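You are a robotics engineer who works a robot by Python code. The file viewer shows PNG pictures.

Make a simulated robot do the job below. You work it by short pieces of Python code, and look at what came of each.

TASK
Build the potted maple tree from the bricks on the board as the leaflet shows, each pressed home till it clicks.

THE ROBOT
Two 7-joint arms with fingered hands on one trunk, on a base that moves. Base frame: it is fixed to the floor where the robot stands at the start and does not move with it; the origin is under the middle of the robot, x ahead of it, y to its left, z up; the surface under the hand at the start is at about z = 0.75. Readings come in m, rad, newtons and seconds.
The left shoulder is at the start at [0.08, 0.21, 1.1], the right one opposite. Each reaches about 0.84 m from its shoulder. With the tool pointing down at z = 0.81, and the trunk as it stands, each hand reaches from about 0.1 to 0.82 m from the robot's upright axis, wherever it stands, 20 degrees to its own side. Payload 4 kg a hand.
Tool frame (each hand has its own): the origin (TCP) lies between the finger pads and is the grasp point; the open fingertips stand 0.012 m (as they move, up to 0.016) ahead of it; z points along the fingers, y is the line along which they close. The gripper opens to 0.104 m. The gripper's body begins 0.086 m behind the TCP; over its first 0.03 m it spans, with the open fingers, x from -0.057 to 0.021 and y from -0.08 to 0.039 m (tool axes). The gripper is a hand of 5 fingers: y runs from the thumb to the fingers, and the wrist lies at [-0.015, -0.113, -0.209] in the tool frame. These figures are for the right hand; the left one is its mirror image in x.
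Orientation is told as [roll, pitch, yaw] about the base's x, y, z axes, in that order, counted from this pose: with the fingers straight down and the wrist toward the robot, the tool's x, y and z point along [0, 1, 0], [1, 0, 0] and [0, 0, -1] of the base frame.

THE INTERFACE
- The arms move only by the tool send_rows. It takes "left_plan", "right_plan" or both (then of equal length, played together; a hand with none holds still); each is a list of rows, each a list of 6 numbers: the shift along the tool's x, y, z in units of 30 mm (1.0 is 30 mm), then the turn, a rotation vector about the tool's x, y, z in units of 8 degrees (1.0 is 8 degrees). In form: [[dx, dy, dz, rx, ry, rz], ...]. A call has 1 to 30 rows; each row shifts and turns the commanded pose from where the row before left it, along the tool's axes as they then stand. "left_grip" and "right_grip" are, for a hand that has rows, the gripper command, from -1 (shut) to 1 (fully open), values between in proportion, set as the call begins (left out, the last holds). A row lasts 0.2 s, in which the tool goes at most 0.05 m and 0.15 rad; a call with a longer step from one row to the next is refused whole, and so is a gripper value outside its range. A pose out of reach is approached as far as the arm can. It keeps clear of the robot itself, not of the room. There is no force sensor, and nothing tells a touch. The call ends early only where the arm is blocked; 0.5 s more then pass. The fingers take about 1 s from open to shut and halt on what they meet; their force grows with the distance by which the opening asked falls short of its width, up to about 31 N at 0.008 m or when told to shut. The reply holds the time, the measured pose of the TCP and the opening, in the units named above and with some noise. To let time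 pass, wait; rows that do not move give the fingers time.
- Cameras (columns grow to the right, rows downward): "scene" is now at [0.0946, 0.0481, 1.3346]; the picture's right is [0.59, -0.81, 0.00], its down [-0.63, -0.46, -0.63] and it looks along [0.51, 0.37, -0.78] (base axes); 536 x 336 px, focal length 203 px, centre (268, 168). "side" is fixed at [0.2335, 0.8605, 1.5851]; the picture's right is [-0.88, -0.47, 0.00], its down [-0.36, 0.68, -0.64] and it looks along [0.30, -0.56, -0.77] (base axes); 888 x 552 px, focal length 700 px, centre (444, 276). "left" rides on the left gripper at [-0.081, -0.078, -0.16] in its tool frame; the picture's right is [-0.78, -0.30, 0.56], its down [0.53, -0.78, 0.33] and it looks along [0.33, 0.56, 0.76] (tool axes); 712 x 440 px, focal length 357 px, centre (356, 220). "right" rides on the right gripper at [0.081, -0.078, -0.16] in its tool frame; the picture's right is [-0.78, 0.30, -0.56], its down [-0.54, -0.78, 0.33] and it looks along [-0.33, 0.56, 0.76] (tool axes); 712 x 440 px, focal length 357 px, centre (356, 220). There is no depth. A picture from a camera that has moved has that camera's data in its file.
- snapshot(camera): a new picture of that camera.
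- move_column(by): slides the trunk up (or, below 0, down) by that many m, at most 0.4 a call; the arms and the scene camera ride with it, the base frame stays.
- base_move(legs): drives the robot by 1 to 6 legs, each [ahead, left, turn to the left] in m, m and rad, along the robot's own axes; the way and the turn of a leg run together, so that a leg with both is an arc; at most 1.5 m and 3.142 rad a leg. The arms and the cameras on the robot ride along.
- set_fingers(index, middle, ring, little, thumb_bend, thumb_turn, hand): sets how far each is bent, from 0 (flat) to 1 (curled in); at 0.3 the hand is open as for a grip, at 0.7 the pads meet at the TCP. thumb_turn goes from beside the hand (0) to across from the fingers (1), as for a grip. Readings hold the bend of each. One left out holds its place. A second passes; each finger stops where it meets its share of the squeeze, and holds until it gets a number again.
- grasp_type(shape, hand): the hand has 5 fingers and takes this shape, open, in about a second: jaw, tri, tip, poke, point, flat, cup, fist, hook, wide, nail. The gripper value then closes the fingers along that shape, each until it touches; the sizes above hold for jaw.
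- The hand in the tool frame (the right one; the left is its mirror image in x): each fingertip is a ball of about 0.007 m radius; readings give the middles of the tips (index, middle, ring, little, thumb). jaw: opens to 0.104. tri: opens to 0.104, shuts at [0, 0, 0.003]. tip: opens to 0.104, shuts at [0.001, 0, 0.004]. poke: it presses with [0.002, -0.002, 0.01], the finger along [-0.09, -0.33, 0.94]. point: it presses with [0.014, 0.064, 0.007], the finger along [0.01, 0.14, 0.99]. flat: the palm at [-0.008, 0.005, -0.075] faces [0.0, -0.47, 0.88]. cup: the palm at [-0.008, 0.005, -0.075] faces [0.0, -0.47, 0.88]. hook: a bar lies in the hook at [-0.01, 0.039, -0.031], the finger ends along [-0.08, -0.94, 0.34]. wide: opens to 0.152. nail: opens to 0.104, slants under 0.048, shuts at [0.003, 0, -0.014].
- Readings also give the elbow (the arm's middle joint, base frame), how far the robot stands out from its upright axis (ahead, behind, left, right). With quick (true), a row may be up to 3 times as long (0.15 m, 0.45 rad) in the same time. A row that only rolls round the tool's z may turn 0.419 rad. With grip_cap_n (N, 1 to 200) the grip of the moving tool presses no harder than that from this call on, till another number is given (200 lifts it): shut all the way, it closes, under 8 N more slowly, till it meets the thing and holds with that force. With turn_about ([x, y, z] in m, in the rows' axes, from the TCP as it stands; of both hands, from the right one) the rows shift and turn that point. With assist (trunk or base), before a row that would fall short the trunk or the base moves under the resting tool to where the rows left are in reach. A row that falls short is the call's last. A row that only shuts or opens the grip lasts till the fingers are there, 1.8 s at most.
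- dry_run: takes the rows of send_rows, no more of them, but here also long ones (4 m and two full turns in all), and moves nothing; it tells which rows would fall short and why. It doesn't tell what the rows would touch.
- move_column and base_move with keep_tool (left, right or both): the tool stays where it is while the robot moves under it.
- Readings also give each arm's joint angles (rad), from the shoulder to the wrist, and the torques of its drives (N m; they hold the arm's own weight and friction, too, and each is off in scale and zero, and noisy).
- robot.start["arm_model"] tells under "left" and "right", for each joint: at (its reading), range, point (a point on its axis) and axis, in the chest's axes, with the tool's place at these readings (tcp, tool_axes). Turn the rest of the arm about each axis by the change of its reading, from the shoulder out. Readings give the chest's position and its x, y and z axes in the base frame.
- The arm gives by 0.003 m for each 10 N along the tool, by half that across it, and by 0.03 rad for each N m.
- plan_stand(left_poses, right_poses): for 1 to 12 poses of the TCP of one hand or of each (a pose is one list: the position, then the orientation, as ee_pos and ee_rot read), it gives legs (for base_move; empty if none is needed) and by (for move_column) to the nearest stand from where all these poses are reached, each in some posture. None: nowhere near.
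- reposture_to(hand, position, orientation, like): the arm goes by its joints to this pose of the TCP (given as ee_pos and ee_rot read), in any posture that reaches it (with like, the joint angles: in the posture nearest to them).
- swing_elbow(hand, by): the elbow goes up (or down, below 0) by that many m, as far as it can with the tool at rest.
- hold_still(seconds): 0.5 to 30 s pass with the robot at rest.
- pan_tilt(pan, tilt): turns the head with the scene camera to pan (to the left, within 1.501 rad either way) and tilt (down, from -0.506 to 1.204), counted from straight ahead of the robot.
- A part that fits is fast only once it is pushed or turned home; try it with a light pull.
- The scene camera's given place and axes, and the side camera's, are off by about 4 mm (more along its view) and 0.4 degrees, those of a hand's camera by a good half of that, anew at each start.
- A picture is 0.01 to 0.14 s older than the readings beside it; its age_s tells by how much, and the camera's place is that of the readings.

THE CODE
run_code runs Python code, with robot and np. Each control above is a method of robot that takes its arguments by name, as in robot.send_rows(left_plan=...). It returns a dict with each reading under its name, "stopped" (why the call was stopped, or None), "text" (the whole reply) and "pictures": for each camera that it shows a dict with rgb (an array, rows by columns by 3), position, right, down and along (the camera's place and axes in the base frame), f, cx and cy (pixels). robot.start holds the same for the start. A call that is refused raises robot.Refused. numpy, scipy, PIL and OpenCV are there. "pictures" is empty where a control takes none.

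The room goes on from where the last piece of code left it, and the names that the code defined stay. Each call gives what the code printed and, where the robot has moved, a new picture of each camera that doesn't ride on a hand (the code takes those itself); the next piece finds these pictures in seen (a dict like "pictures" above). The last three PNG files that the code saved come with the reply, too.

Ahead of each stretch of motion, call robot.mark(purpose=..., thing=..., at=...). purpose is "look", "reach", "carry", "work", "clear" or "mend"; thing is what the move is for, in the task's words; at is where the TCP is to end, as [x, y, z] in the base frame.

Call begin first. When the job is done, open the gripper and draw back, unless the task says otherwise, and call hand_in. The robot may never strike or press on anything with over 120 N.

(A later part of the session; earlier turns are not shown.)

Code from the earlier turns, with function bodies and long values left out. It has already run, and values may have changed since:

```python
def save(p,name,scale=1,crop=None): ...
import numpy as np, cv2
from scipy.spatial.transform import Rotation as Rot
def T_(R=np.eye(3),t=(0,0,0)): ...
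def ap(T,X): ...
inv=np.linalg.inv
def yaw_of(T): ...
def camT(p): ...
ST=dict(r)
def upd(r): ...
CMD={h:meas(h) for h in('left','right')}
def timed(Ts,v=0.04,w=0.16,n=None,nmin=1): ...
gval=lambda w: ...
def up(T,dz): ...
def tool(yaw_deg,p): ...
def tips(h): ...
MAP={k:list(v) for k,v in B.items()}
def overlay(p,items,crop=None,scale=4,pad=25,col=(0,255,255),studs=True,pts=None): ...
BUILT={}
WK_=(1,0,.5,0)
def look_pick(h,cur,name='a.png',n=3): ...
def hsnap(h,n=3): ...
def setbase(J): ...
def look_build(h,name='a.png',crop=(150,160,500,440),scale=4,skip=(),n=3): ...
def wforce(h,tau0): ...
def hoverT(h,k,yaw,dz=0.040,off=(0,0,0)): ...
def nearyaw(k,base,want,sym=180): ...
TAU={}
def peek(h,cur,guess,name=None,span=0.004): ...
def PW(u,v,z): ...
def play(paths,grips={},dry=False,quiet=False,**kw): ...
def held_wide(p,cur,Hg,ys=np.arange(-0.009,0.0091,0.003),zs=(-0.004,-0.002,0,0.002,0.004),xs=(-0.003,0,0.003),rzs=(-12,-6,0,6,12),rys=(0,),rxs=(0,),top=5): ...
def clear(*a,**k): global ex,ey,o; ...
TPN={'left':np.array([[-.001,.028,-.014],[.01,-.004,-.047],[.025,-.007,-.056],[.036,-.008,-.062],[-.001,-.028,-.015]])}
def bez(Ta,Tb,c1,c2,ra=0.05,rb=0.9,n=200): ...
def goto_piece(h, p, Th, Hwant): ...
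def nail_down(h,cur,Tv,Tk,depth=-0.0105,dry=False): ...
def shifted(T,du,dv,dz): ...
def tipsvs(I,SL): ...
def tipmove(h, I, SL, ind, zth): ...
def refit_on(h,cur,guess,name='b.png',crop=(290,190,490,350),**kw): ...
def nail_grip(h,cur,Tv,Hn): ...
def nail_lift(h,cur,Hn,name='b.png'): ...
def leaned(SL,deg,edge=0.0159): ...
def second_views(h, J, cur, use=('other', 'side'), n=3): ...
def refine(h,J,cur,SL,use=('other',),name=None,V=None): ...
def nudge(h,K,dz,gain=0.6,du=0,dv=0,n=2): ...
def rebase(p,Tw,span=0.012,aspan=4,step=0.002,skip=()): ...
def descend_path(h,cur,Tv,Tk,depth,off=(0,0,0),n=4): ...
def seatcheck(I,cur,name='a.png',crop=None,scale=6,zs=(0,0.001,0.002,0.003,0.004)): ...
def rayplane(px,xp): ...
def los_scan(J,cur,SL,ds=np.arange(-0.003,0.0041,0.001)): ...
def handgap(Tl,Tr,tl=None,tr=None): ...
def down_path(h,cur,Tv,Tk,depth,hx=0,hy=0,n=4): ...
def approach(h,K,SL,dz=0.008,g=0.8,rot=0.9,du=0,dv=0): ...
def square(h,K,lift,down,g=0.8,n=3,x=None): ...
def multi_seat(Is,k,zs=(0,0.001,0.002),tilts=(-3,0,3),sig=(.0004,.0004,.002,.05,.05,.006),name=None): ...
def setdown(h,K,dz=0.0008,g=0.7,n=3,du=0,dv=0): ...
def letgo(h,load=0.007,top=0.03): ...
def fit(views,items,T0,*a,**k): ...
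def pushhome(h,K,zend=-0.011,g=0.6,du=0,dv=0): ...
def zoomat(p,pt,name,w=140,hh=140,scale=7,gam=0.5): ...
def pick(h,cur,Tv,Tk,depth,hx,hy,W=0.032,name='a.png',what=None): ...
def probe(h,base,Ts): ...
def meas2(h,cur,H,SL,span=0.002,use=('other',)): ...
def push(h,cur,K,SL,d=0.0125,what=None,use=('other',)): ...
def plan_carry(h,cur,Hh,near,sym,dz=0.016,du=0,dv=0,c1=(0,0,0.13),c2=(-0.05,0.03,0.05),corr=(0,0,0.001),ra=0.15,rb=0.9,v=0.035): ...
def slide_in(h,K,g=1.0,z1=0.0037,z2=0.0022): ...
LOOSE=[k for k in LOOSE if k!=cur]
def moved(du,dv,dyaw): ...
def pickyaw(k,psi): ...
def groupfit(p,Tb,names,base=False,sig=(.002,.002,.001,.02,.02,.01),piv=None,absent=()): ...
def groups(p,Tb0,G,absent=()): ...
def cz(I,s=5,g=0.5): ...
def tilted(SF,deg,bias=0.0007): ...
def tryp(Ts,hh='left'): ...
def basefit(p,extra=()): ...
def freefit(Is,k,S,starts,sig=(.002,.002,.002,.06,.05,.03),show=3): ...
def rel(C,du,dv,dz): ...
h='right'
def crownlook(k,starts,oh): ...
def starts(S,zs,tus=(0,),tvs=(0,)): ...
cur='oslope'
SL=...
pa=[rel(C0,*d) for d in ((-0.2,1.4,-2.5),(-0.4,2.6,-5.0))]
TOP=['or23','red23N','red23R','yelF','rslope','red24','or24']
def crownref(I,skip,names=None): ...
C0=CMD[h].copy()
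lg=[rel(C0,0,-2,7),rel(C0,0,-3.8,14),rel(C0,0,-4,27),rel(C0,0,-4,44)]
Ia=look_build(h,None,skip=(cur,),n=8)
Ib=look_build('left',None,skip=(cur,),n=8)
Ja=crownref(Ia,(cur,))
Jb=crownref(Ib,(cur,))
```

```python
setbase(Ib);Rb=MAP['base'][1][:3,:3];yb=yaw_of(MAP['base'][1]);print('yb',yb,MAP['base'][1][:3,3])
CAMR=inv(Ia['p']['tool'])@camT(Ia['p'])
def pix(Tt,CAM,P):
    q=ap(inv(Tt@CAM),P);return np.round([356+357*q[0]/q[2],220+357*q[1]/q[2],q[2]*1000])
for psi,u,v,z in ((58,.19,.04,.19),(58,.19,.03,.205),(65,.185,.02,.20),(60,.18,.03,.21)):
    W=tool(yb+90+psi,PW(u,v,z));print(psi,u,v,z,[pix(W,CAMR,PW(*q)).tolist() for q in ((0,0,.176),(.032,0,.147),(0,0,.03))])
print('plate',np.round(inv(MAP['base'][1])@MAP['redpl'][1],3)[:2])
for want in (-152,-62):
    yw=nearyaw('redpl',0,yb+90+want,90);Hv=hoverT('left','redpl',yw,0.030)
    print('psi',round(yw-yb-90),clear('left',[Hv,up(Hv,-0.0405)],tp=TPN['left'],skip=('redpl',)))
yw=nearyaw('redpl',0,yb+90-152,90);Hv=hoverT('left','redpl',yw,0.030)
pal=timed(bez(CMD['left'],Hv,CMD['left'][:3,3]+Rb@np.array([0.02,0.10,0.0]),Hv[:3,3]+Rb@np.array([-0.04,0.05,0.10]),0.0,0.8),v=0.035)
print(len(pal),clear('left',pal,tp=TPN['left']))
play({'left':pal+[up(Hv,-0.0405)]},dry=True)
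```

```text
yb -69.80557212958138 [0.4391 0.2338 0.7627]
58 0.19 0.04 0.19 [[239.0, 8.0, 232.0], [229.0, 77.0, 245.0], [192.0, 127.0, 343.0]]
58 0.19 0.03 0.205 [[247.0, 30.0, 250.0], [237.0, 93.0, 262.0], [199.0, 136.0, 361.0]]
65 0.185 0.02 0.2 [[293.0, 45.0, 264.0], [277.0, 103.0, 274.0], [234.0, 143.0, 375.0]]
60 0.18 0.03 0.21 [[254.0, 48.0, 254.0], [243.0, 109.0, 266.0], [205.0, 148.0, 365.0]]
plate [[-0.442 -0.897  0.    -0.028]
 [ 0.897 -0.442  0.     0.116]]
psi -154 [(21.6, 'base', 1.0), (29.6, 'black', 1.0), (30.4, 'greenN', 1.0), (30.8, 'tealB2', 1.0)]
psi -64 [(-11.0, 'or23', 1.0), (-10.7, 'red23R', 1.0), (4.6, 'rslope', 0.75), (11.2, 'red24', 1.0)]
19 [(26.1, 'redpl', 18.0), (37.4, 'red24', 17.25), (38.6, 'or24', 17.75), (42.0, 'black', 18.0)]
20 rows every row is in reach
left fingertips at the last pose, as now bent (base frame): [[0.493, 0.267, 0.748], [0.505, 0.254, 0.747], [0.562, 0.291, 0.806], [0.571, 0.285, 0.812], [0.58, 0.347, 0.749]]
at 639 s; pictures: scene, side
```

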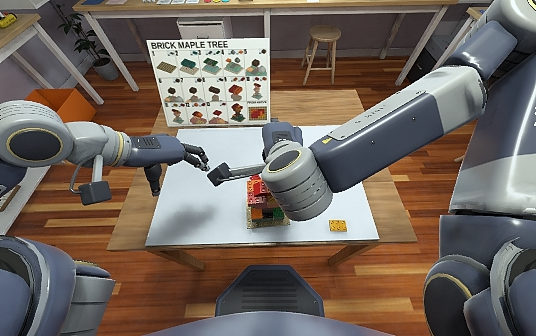

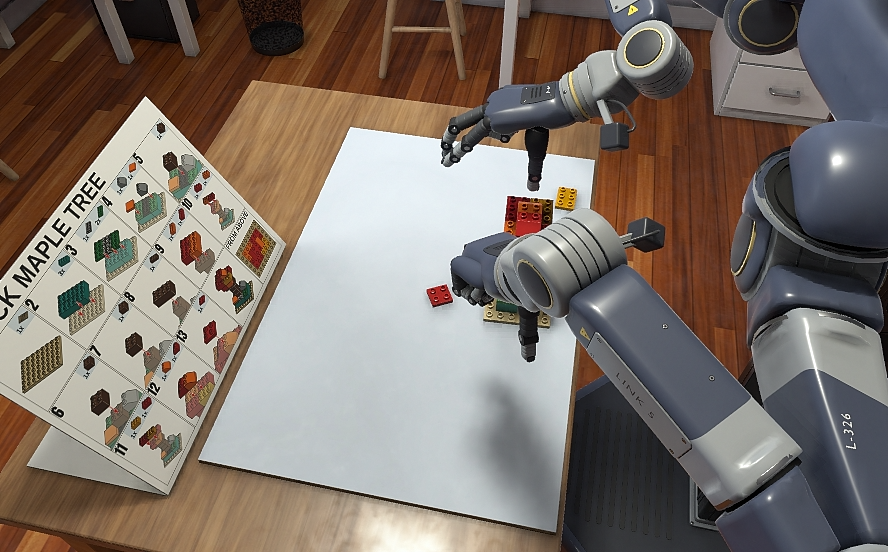

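```python
WR=tool(yb+90+62,PW(0.185,0.03,0.205))
par=timed(bez(CMD['right'],WR,CMD['right'][:3,3]+Rb@np.array([0.04,0.0,0.02]),WR[:3,3]+Rb@np.array([-0.04,0.02,0.015]),0.05,0.9),v=0.035)
print(len(par),clear('right',par),handgap([CMD['left']]*len(par),par))
robot.mark(purpose='clear',thing='orange slope',at=par[-1][:3,3].tolist())
play({'right':par})
Ia=look_build('right',None,skip=(cur,),n=8);Ib=look_build('left',None,skip=(cur,),n=8)
Ja=crownref(Ia,(cur,));Jb=crownref(Ib,(cur,))
T,V=freefit([Ja,Jb],cur,BUILT[cur],starts(SL,(0.0,0.001),(-1,1),(-2,0,2)),sig=(.0003,.0003,.002,.05,.05,.005),show=4)
T,V=freefit([Ja,Jb],'rslope',BUILT['rslope'],starts(BUILT['rslope'],(0.0,),(0,),(0,)),sig=(.0003,.0003,.002,.05,.05,.005))
zoomat(Ia['p'],(Ia['Tb']@BUILT[cur])[:3,3]+[0,0,0.0],'a.png',110,100,9)
zoomat(Ib['p'],(Ib['Tb']@BUILT['rslope'])[:3,3]+[0,0,0.0],'b.png',110,100,9)
```

```text
13 [(21.9, 'oslope', 0.0), (32.9, 'rslope', 0.0), (41.1, 'red23N', 0.0), (41.1, 'yelF', 0.0)] (98, 0, [-85.0, -85.0, -168.0, 32.0], [85.0, -85.0, -168.0, 32.0])
right 13 rows t 642.2 pos [0.5336 0.0698 0.9693] meas-cmd mm [ 2.5 -0.7  1.6] mrad [-1.  1.  0.] w 0.0981 elbow [0.3903, -0.3073, 1.1163]
  world [ 1.2  1.7  0.  -0.7 -0.6  1.7] 415 build [ 0.5 -0.4  0.3 -0.4 -1.9  2.8] 1441 2055
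  world [ 0.3 -0.8 -0.4 -0.1  0.2 -0. ] 163 build [-0.1  0.   0.3 -0.2 -3.5  0.8] 1291 2032
crown [-0.29  0.06 -0.25] [-0.08  0.1   0.11] 547 772
crown [ 0.25  0.07 -0.07] [-0.12 -0.43  0.01] 499 746
   oslope (197, [0.04, 0.13, 0.01], [0.3, -0.3, -0.1]) of 268
   oslope (195, [0.17, -0.06, 0.82], [0.5, 1.9, 0.0]) of 289
   oslope (194, [0.17, -0.08, 0.82], [0.4, 1.9, 0.0]) of 290
   oslope (192, [0.04, 0.1, 0.02], [0.2, -0.3, -0.1]) of 267
   rslope (194, [-0.01, 0.08, 0.04], [0.4, -0.0, 0.1]) of 281
at 642 s; pictures: scene, side, a.png, b.png
```

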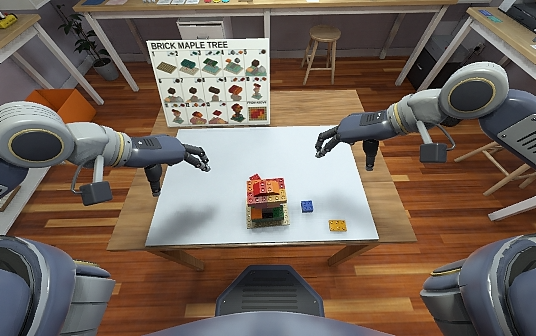

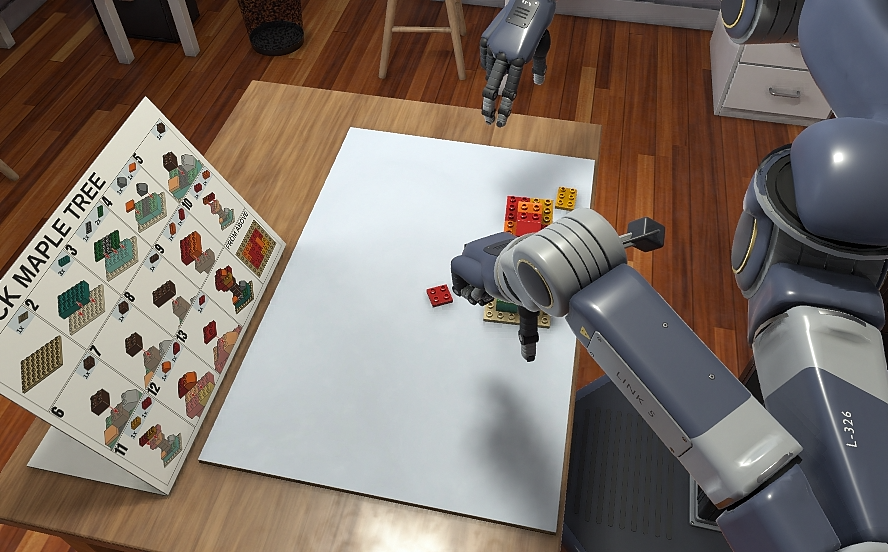

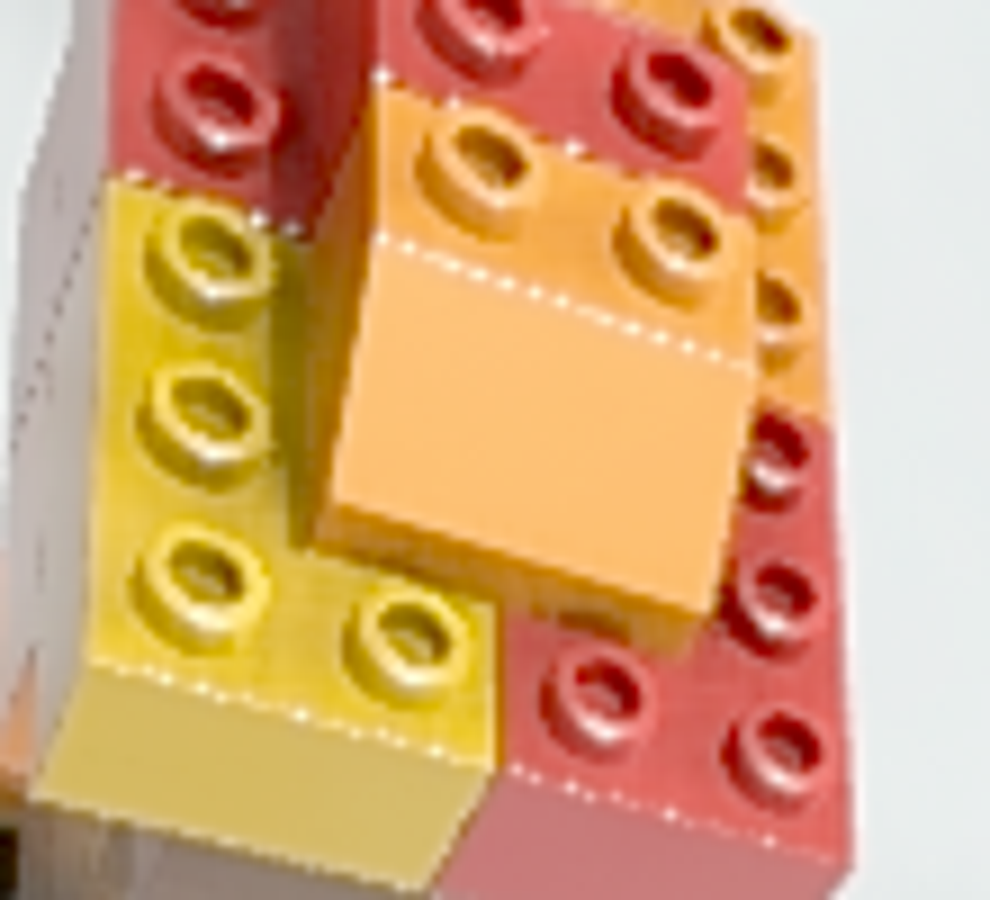

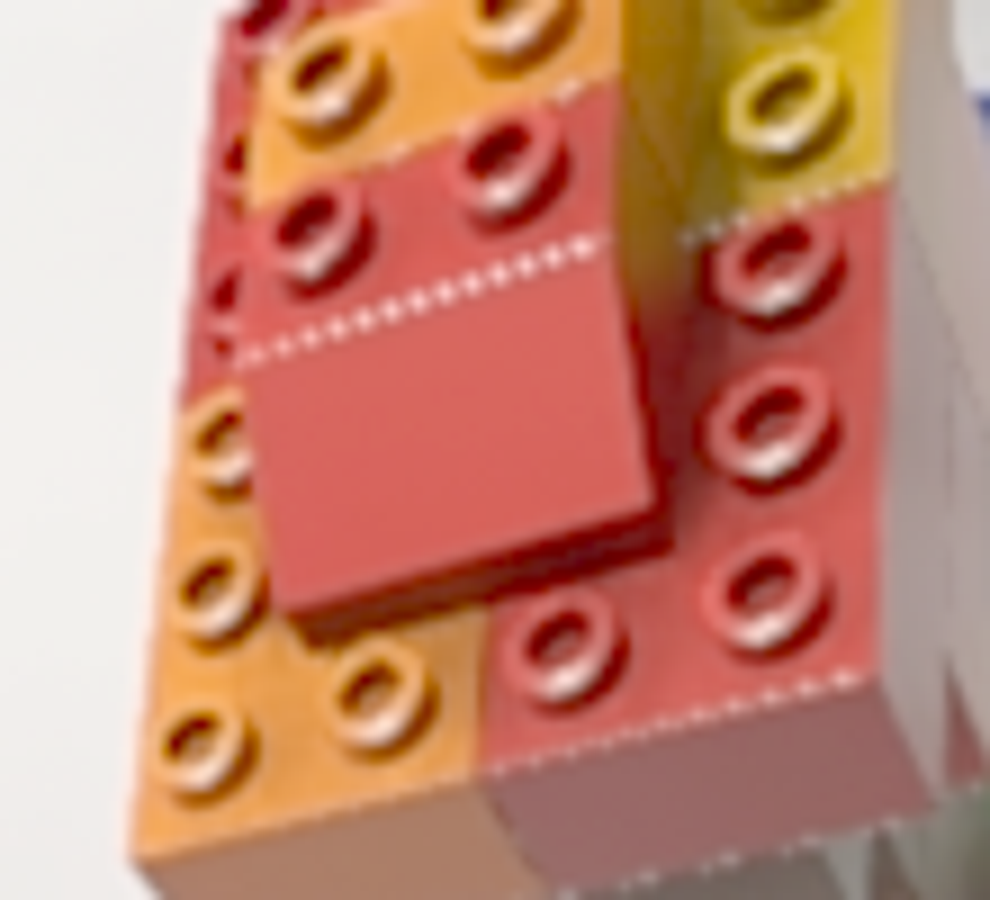

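```python
h='left';cur='redpl'
robot.mark(purpose='reach',thing='red 2x2 plate',at=pal[-1][:3,3].tolist())
r=robot.grasp_type(shape='nail',hand='left');upd(r)
play({h:pal},{h:gval(0.044)})
pg,Tvg,Tkg,ig=look_pick(h,cur,'c.png')
print(np.round(tips(h)*1000,1))
```

```text
left 19 rows t 648.3 pos [0.5382 0.3016 0.7926] meas-cmd mm [-0.7 -0.4  2.1] mrad [7. 0. 4.] w 0.0443 elbow [0.3778, 0.5338, 1.0416]
world [ 1.06 -1.33 -1.73 -0.24 -3.24  1.53] 1121 1856 0.32
brick [ 0.18  0.04 -0.01  0.03 -0.01  0.58] 108 160 0.23 sd [ 0.16  0.16  0.2   1.99  1.99 11.12]
vis-cmd [-0.8  0.4  1.3] [6.9 3.  5. ] brick in tool [ 1.7  1.  29.1]
[[ -0.8  29.8 -14.3]
 [  8.1  -3.8 -46.5]
 [ 25.   -7.2 -56.2]
 [ 35.8  -9.  -61.8]
 [ -1.3 -30.1 -15.6]]
at 648 s; pictures: scene, side, c.png
```

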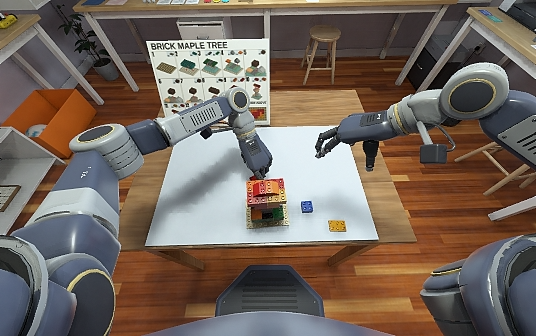

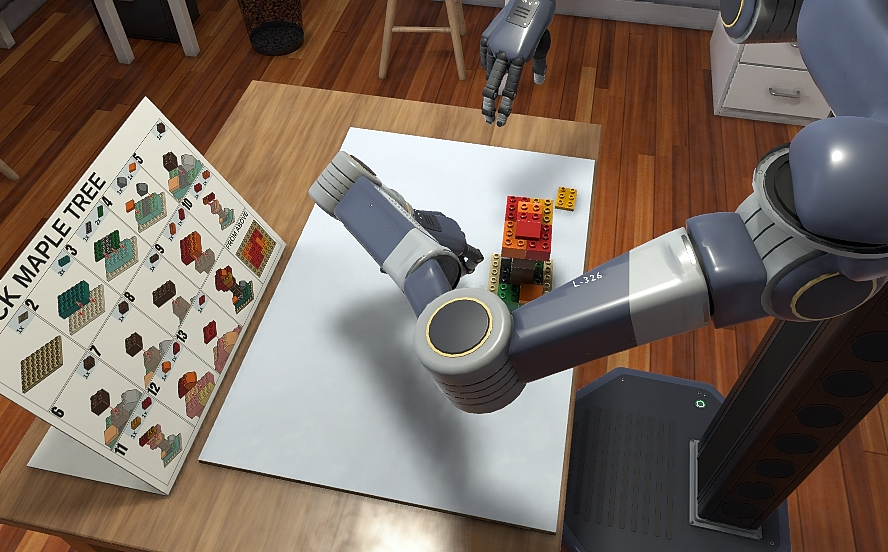

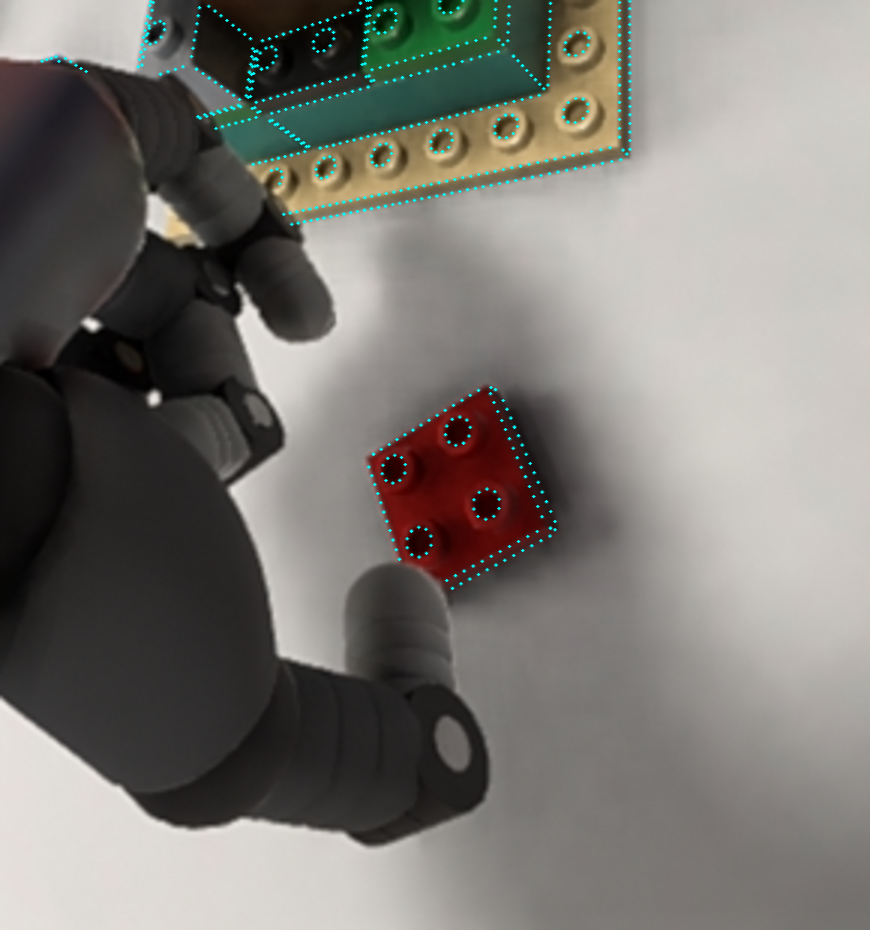

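```python
pa,HELD=nail_down(h,cur,Tvg,Tkg)
robot.mark(purpose='reach',thing='red 2x2 plate',at=pa[-1][:3,3].tolist())
play({h:pa},grip_cap_n=5);TAU[h]=ST[h+'_joint torques']
p_,Tv_,Hn=peek(h,cur,HELD,'a.png')
```

```text
[(21.2, 'base', 4.0), (29.1, 'black', 4.0), (30.4, 'tealB2', 4.0), (30.6, 'greenN', 4.0)]
left 5 rows t 649.7 pos [0.5409 0.2999 0.7523] meas-cmd mm [1.3 1.6 1.4] mrad [ 6.  5. -0.] w 0.0445 elbow [0.3782, 0.5254, 1.0255]
 in tool [ -1.2   1.3 -10.5] over board 0.0 tilt [-0.1  0.4] 111 170 tcp over board -10.5
at 650 s; pictures: scene, side, a.png
```

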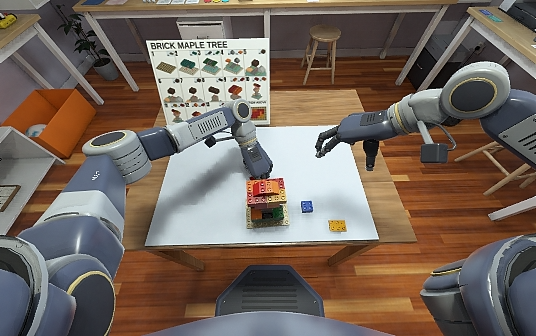

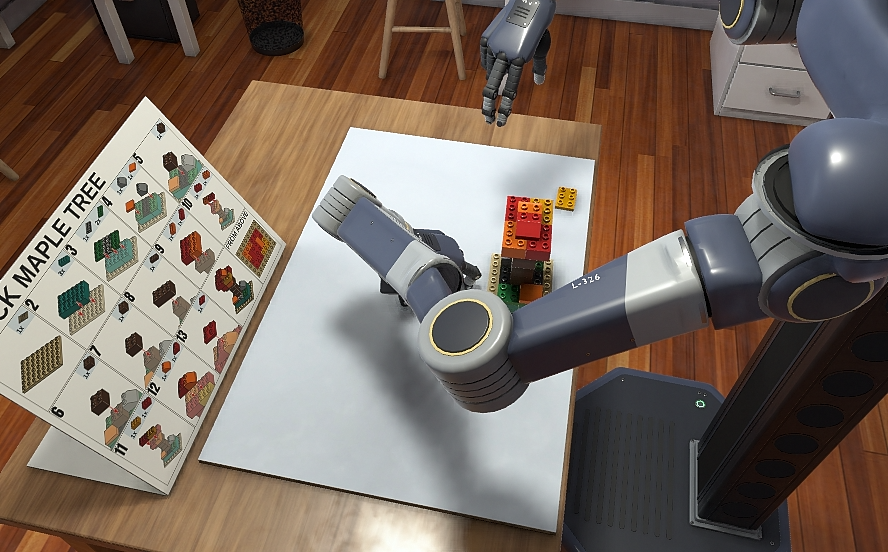

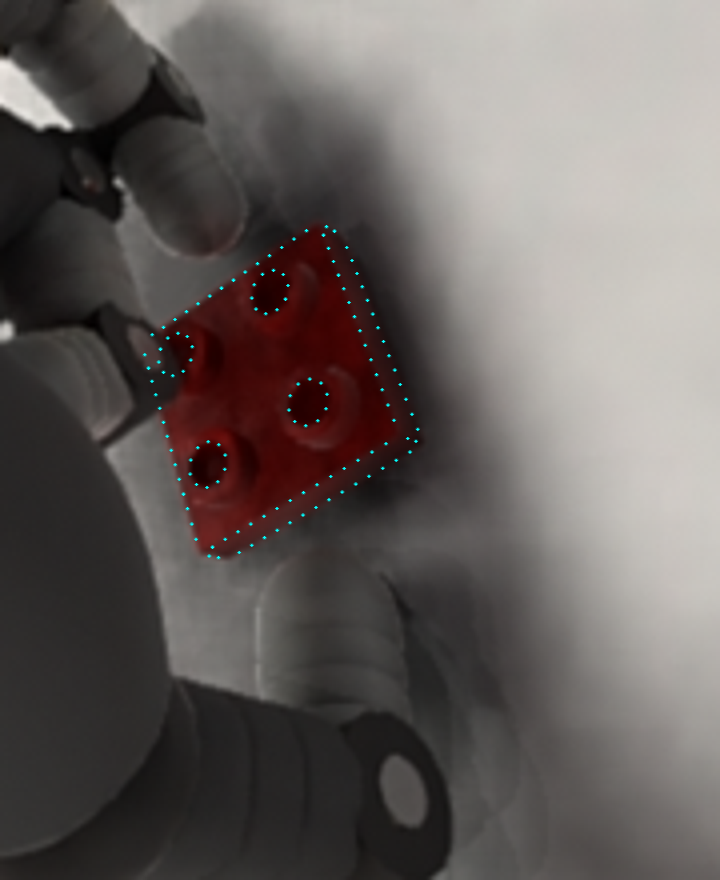

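```python
p_,Tv_,Hn=nail_grip(h,cur,Tv_,Hn)
zoomat(p_,ap(p_['tool']@Hn,[0,0,0.003]),'a.png',150,150,6,0.45)
```

```text
left 2 rows t 650.6 pos [0.5397 0.299  0.7511] meas-cmd mm [0.1 0.7 1. ] mrad [ 3.  5. -0.] w 0.0328 elbow [0.3732, 0.5201, 1.0279]
 w 0.0328 tips [[-1.8, 21.8, -14.7], [8.1, -3.8, -46.5], [-2.4, -25.6, -14.6]] F tool [ 1.1  1.6 -0.4]
 in tool [ -1.   -0.9 -10.7] over board -0.1 tilt [-0.3 -0.1] 99 162 tcp over board -10.8
at 651 s; pictures: scene, side, a.png
```

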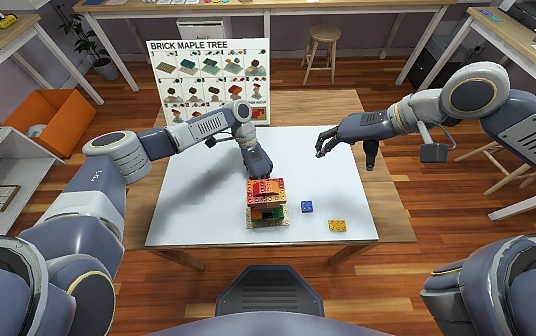

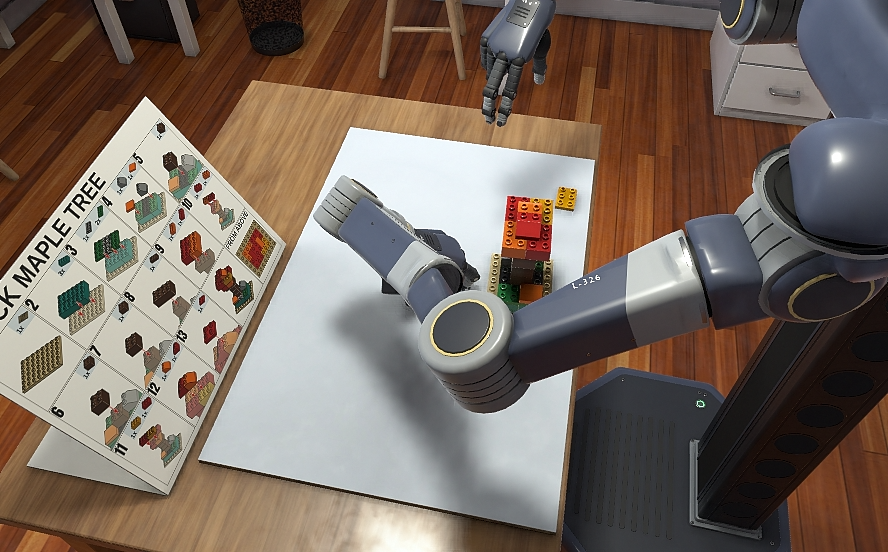

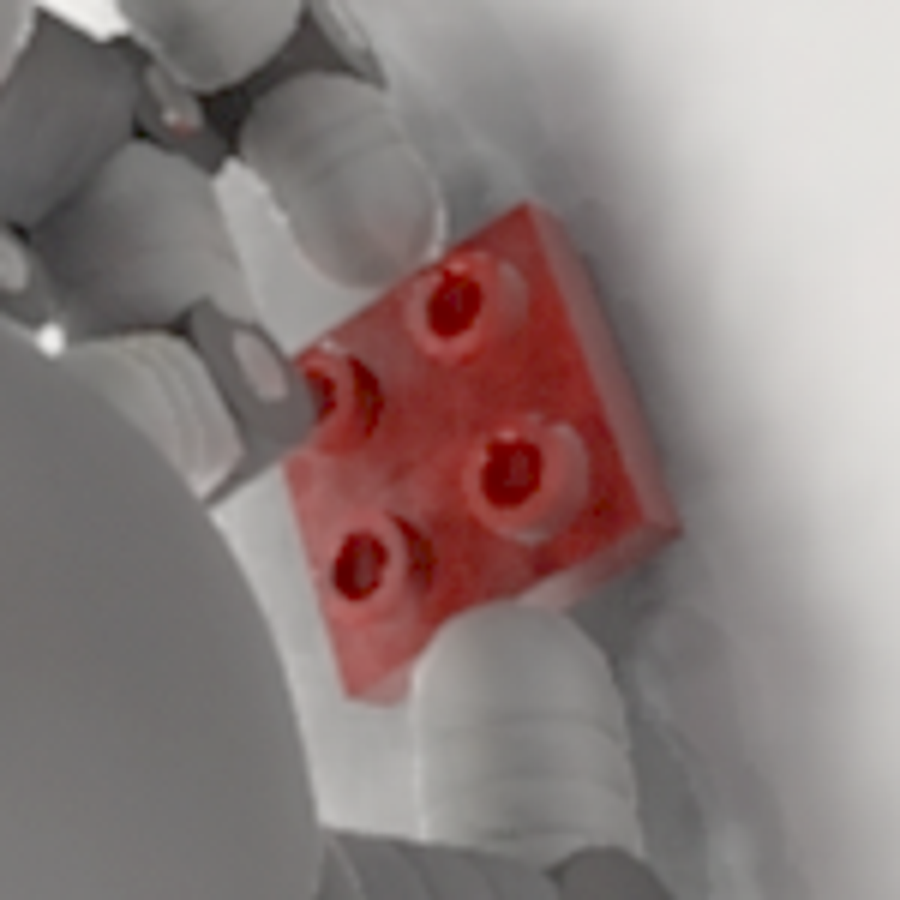

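```python
robot.mark(purpose='carry',thing='red 2x2 plate',at=up(CMD[h],0.016)[:3,3].tolist())
HELD=nail_lift(h,cur,Hn)
```

```text
left 2 rows t 651.5 pos [0.542  0.2994 0.7665] meas-cmd mm [2.4 1.1 0.4] mrad [ 5.  4. -0.] w 0.0259 elbow [0.3757, 0.5274, 1.0282]
 w 0.0259 tips [[-2.9, 20.3, -12.3], [7.5, -2.8, -56.0], [-3.1, -22.6, -15.1]] F tool [1.  0.3 2.2]
  wide: in tool [-0.4 -0.1 -6.9] rot vs guess (tool axes) [ 2.8 11.1 -1.5] 93 152
at 652 s; pictures: scene, side, b.png
```

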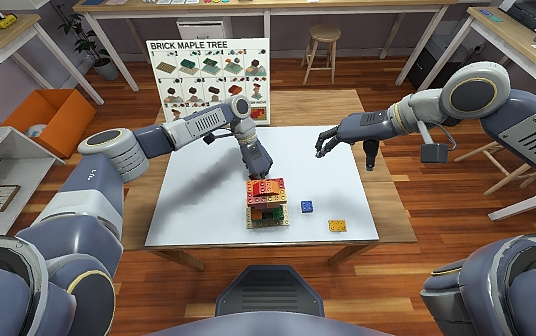

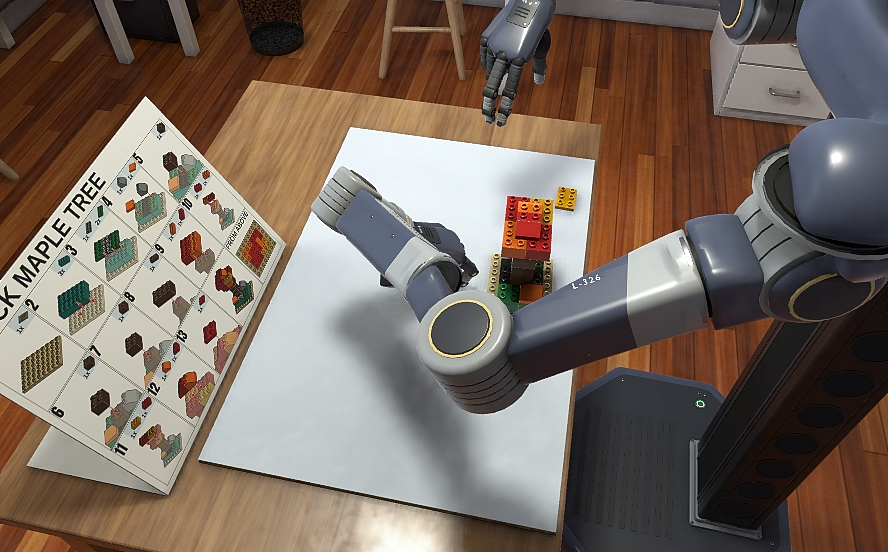

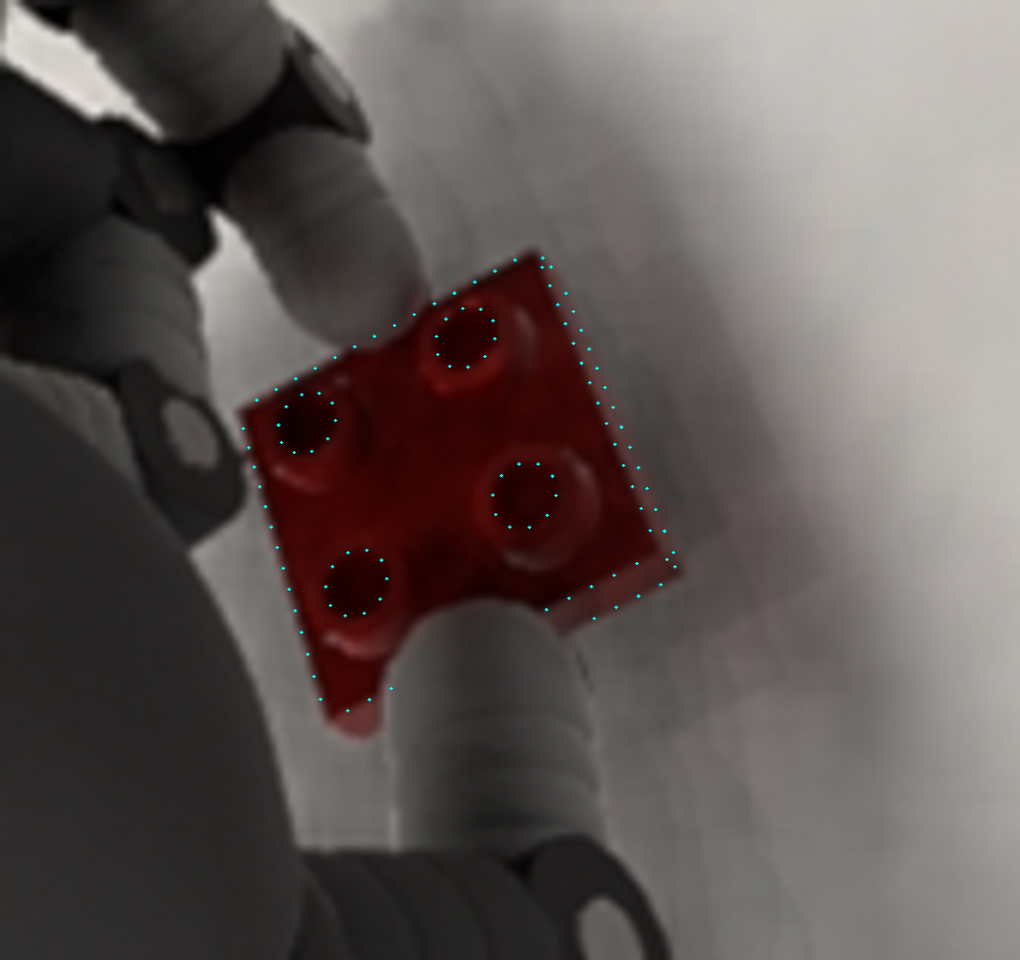

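```python
LOOSE.remove('redpl');setbase(Ia);Rb=MAP['base'][1][:3,:3];yb=yaw_of(MAP['base'][1])
p=hsnap(h,8);H2=held_wide(p,cur,HELD,ys=(-.001,0,.001),zs=(-.002,0,.002),xs=(-.001,0,.001),rzs=(-2,0,2),rys=(-6,-3,0,3,6),rxs=(-3,0,3),top=10)
HELD=H2
pal,SL=plan_carry(h,cur,HELD,yb+90-90,90,dz=0.018,c1=(-0.015,0.02,0.16),c2=(-0.02,0.05,0.06),corr=(0,0.0005,0.001),ra=0.2,rb=0.92,v=0.024)
print(np.round(inv(MAP['base'][1])@pal[-1],3))
```

```text
wide: in tool [-0.7 -0.4 -7.4] rot vs guess (tool axes) [ 0.3 -0.  -0.2] 96 152
18 yaw -71.3 [(12.1, 'oslope', 17.0), (12.5, 'rslope', 17.0), (29.5, 'or23', 4.5), (31.3, 'yelF', 17.0)] (78, 17, [-3.0, 46.0, -50.0, 11.0], [7.0, 57.0, -17.0, 9.0])
19 rows every row is in reach
left fingertips at the last pose, as now bent (base frame): [[0.444, 0.214, 0.924], [0.454, 0.244, 0.962], [0.47, 0.252, 0.966], [0.481, 0.257, 0.969], [0.431, 0.254, 0.923]]
[[ 0.038  0.998  0.05   0.001]
 [ 0.98  -0.028 -0.196 -0.001]
 [-0.194  0.056 -0.979  0.176]
 [ 0.     0.     0.     1.   ]]
at 652 s; pictures: scene, side
```

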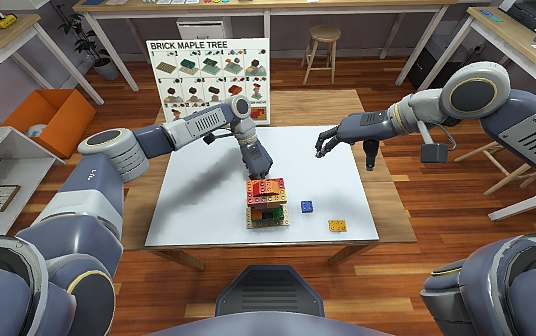

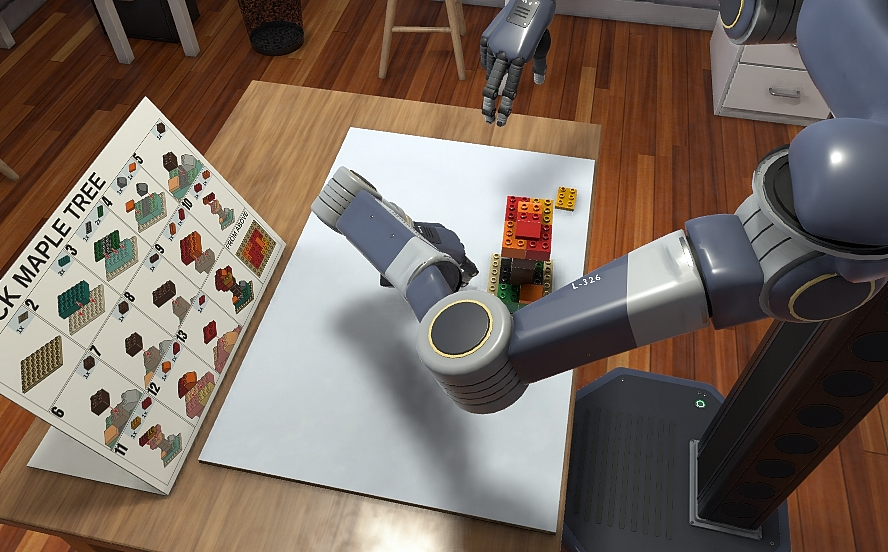

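```python
robot.mark(purpose='carry',thing='red 2x2 plate',at=pal[-1][:3,3].tolist())
play({h:pal})
p=hsnap(h,6);HELD=held_wide(p,cur,HELD,ys=(-.001,0,.001),zs=(-.002,0,.002),xs=(-.001,0,.001),rzs=(-2,0,2),rys=(-8,-4,0,4,8),rxs=(-3,0,3),top=8)
K=meas2(h,cur,HELD,SL,span=0.002)
save(overlay(K['p'],[(MAP[cur][0],K['Th'])],(280,200,450,360),6),'a.png')
zoomat(K['V'][0],(K['Tb']@SL)[:3,3]+[0,0,0.005],'b.png',130,110,8)
```

```text
left 18 rows t 655.8 pos [0.4393 0.2305 0.9393] meas-cmd mm [ 1.  -1.2  0.5] mrad [ 0.  1. -4.] w 0.0254 elbow [0.2958, 0.6209, 1.1083]
  wide: in tool [-0.6 -1.5 -8.3] rot vs guess (tool axes) [-2.5  3.3  2. ] 92 147
  world [ 1.16 -0.35 -0.44  0.26 -0.71  0.74] 186 276 0.29 sd [0.92 0.95 1.37 3.18 3.67 2.97]
  build [-0.53  0.57  0.57  0.91 -2.68 -3.15] 842 1441 0.33 sd [0.09 0.09 0.28 0.77 0.75 1.29]
  held [ 0.06  0.03  0.1  -4.31 -0.67  1.83] 94 147 0.29 sd [ 0.51  0.25  0.95 21.89 19.53 11.31]
  in tool [-0.6 -1.6 -8.4] [-0.25 -0.04  0.1 ]
held vs seat (u,v,z mm; deg): [ 0.96 -0.87 19.1 ] [ 3.42 -2.65 -1.36]
   other [-0.6 -0.2  0.3 -0.5  2.2  1.8] 1044 build [-0.   0.  -0.  -0.   0.   0.4] 1042 1553
   [(-3, 111), (-2, 122), (-1, 115), (0, 137), (1, 155), (2, 160), (3, 155), (4, 121)]
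  multi 160 267 sd [ 0.15  0.11  0.2  14.99 13.58  8.91] in tool [ 0.1 -0.8 -7. ]
held vs seat (u,v,z mm; deg): [ 1.8  -0.41 17.66] [ 4.64 -2.82 -0.93]
  =>  [ 1.52 -0.57 18.14] [ 4.23 -2.77 -1.07] meas-cmd [ 1.  -1.2  0.5]
at 656 s; pictures: scene, side, a.png, b.png
```

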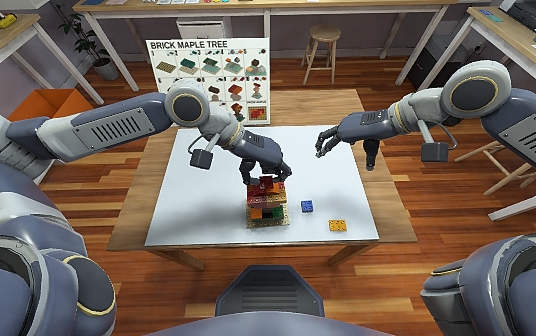

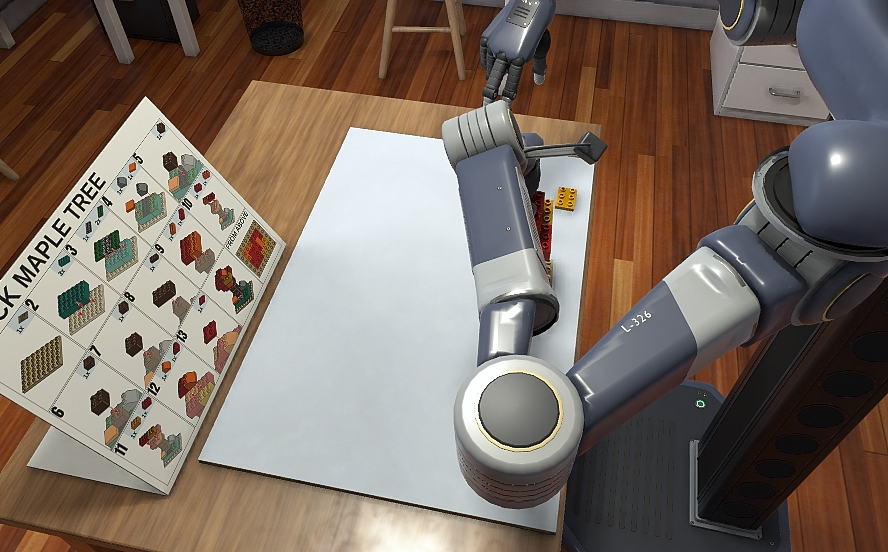

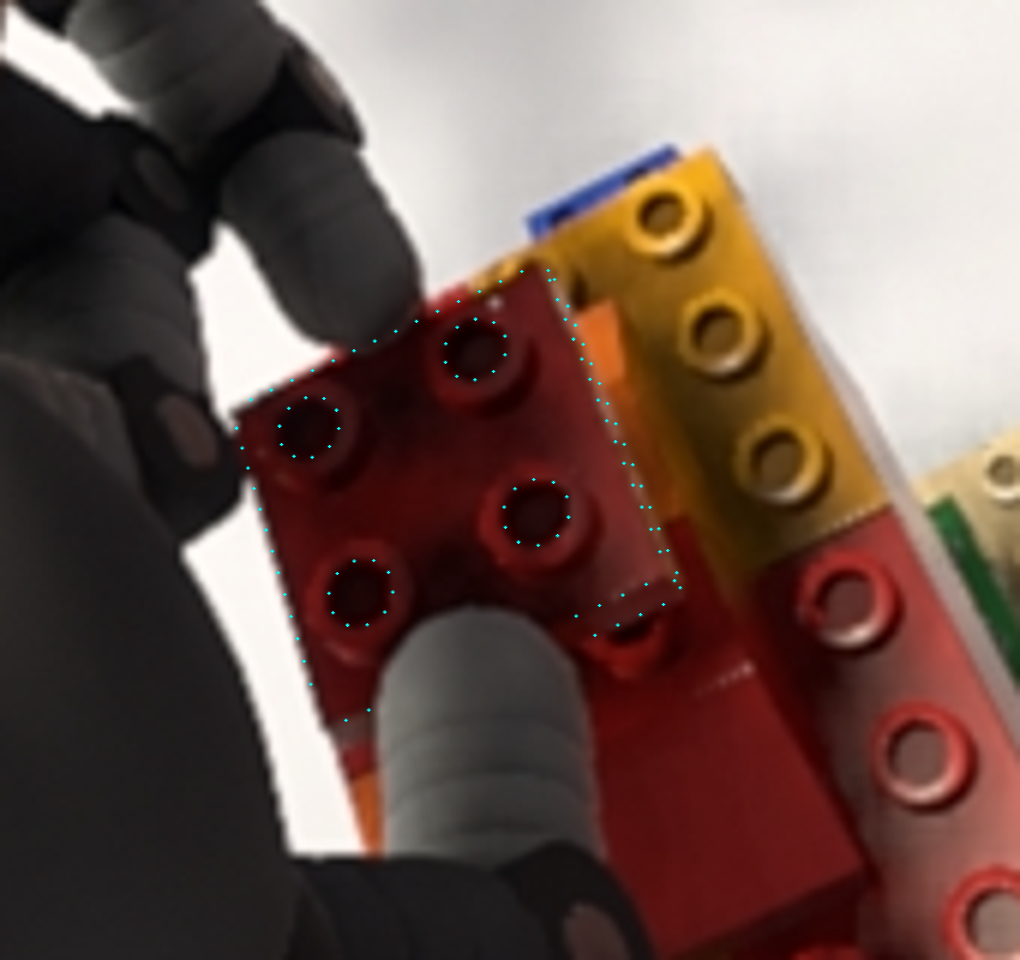

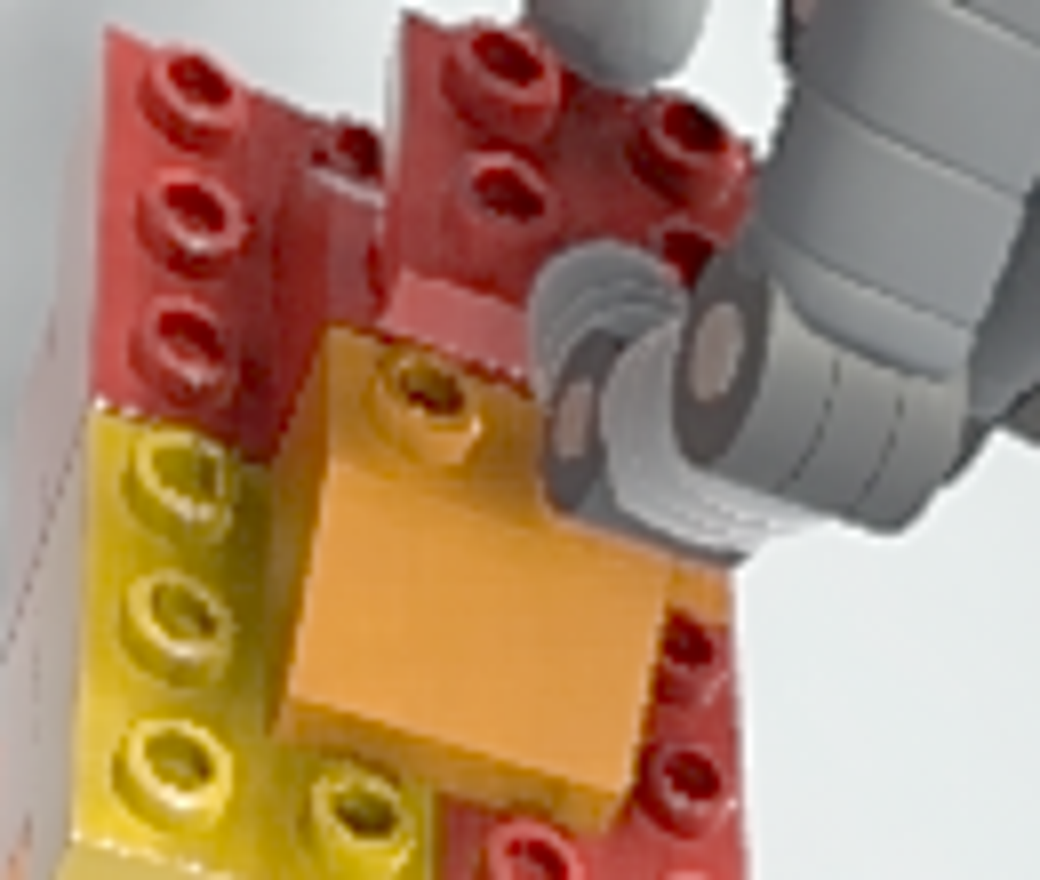

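```python
pa=approach(h,K,SL,dz=0.0075,g=0.8,rot=0.8)
robot.mark(purpose='carry',thing='red 2x2 plate',at=pa[-1][:3,3].tolist())
play({h:pa}); TAU[h]=ST[h+'_joint torques']
K=meas2(h,cur,K['H'],SL,span=0.002)
save(overlay(K['p'],[(MAP[cur][0],K['Th'])],(280,200,450,360),6),'a.png')
zoomat(K['V'][0],(K['Tb']@SL)[:3,3]+[0,0,0.005],'b.png',130,110,8)
```

```text
left 3 rows t 656.9 pos [0.4387 0.2342 0.9291] meas-cmd mm [1.1 0.9 0.4] mrad [ 1. -1.  0.] w 0.0254 elbow [0.3017, 0.6197, 1.1099]
  world [ 0.73  0.71 -1.61  1.54 -0.2   0.9 ] 173 264 0.27 sd [0.9  1.   1.43 3.19 3.7  3.07]
  build [-0.28  0.32  0.46 -2.13 -3.23 -2.12] 934 1467 0.32 sd [0.08 0.08 0.25 0.72 0.72 1.21]
  held [0.28 0.32 0.74 8.55 6.98 5.9 ] 94 146 0.3 sd [ 0.59  0.22  1.12 22.81 19.44 11.84]
  in tool [-0.4 -1.1 -7.6] [0.49 0.4  0.34]
held vs seat (u,v,z mm; deg): [-1.33  0.49  7.17] [ 0.76 -0.89  0.41]
   other [-0.9  0.   0.3  0.8 -0.2  1.6] 1007 build [-0.   0.  -0.   0.  -0.   0.4] 1007 1482
   [(-3, 136), (-2, 153), (-1, 156), (0, 177), (1, 179), (2, 160), (3, 136), (4, 113)]
  multi 179 286 sd [ 0.14  0.11  0.21 15.26 13.31  8.89] in tool [-0.2 -0.9 -7.4]
held vs seat (u,v,z mm; deg): [-1.2   0.63  6.87] [ 1.14 -0.6   0.51]
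  =>  [-1.24  0.58  6.97] [ 1.01 -0.7   0.47] meas-cmd [1.1 0.9 0.4]
at 657 s; pictures: scene, side, a.png, b.png
```

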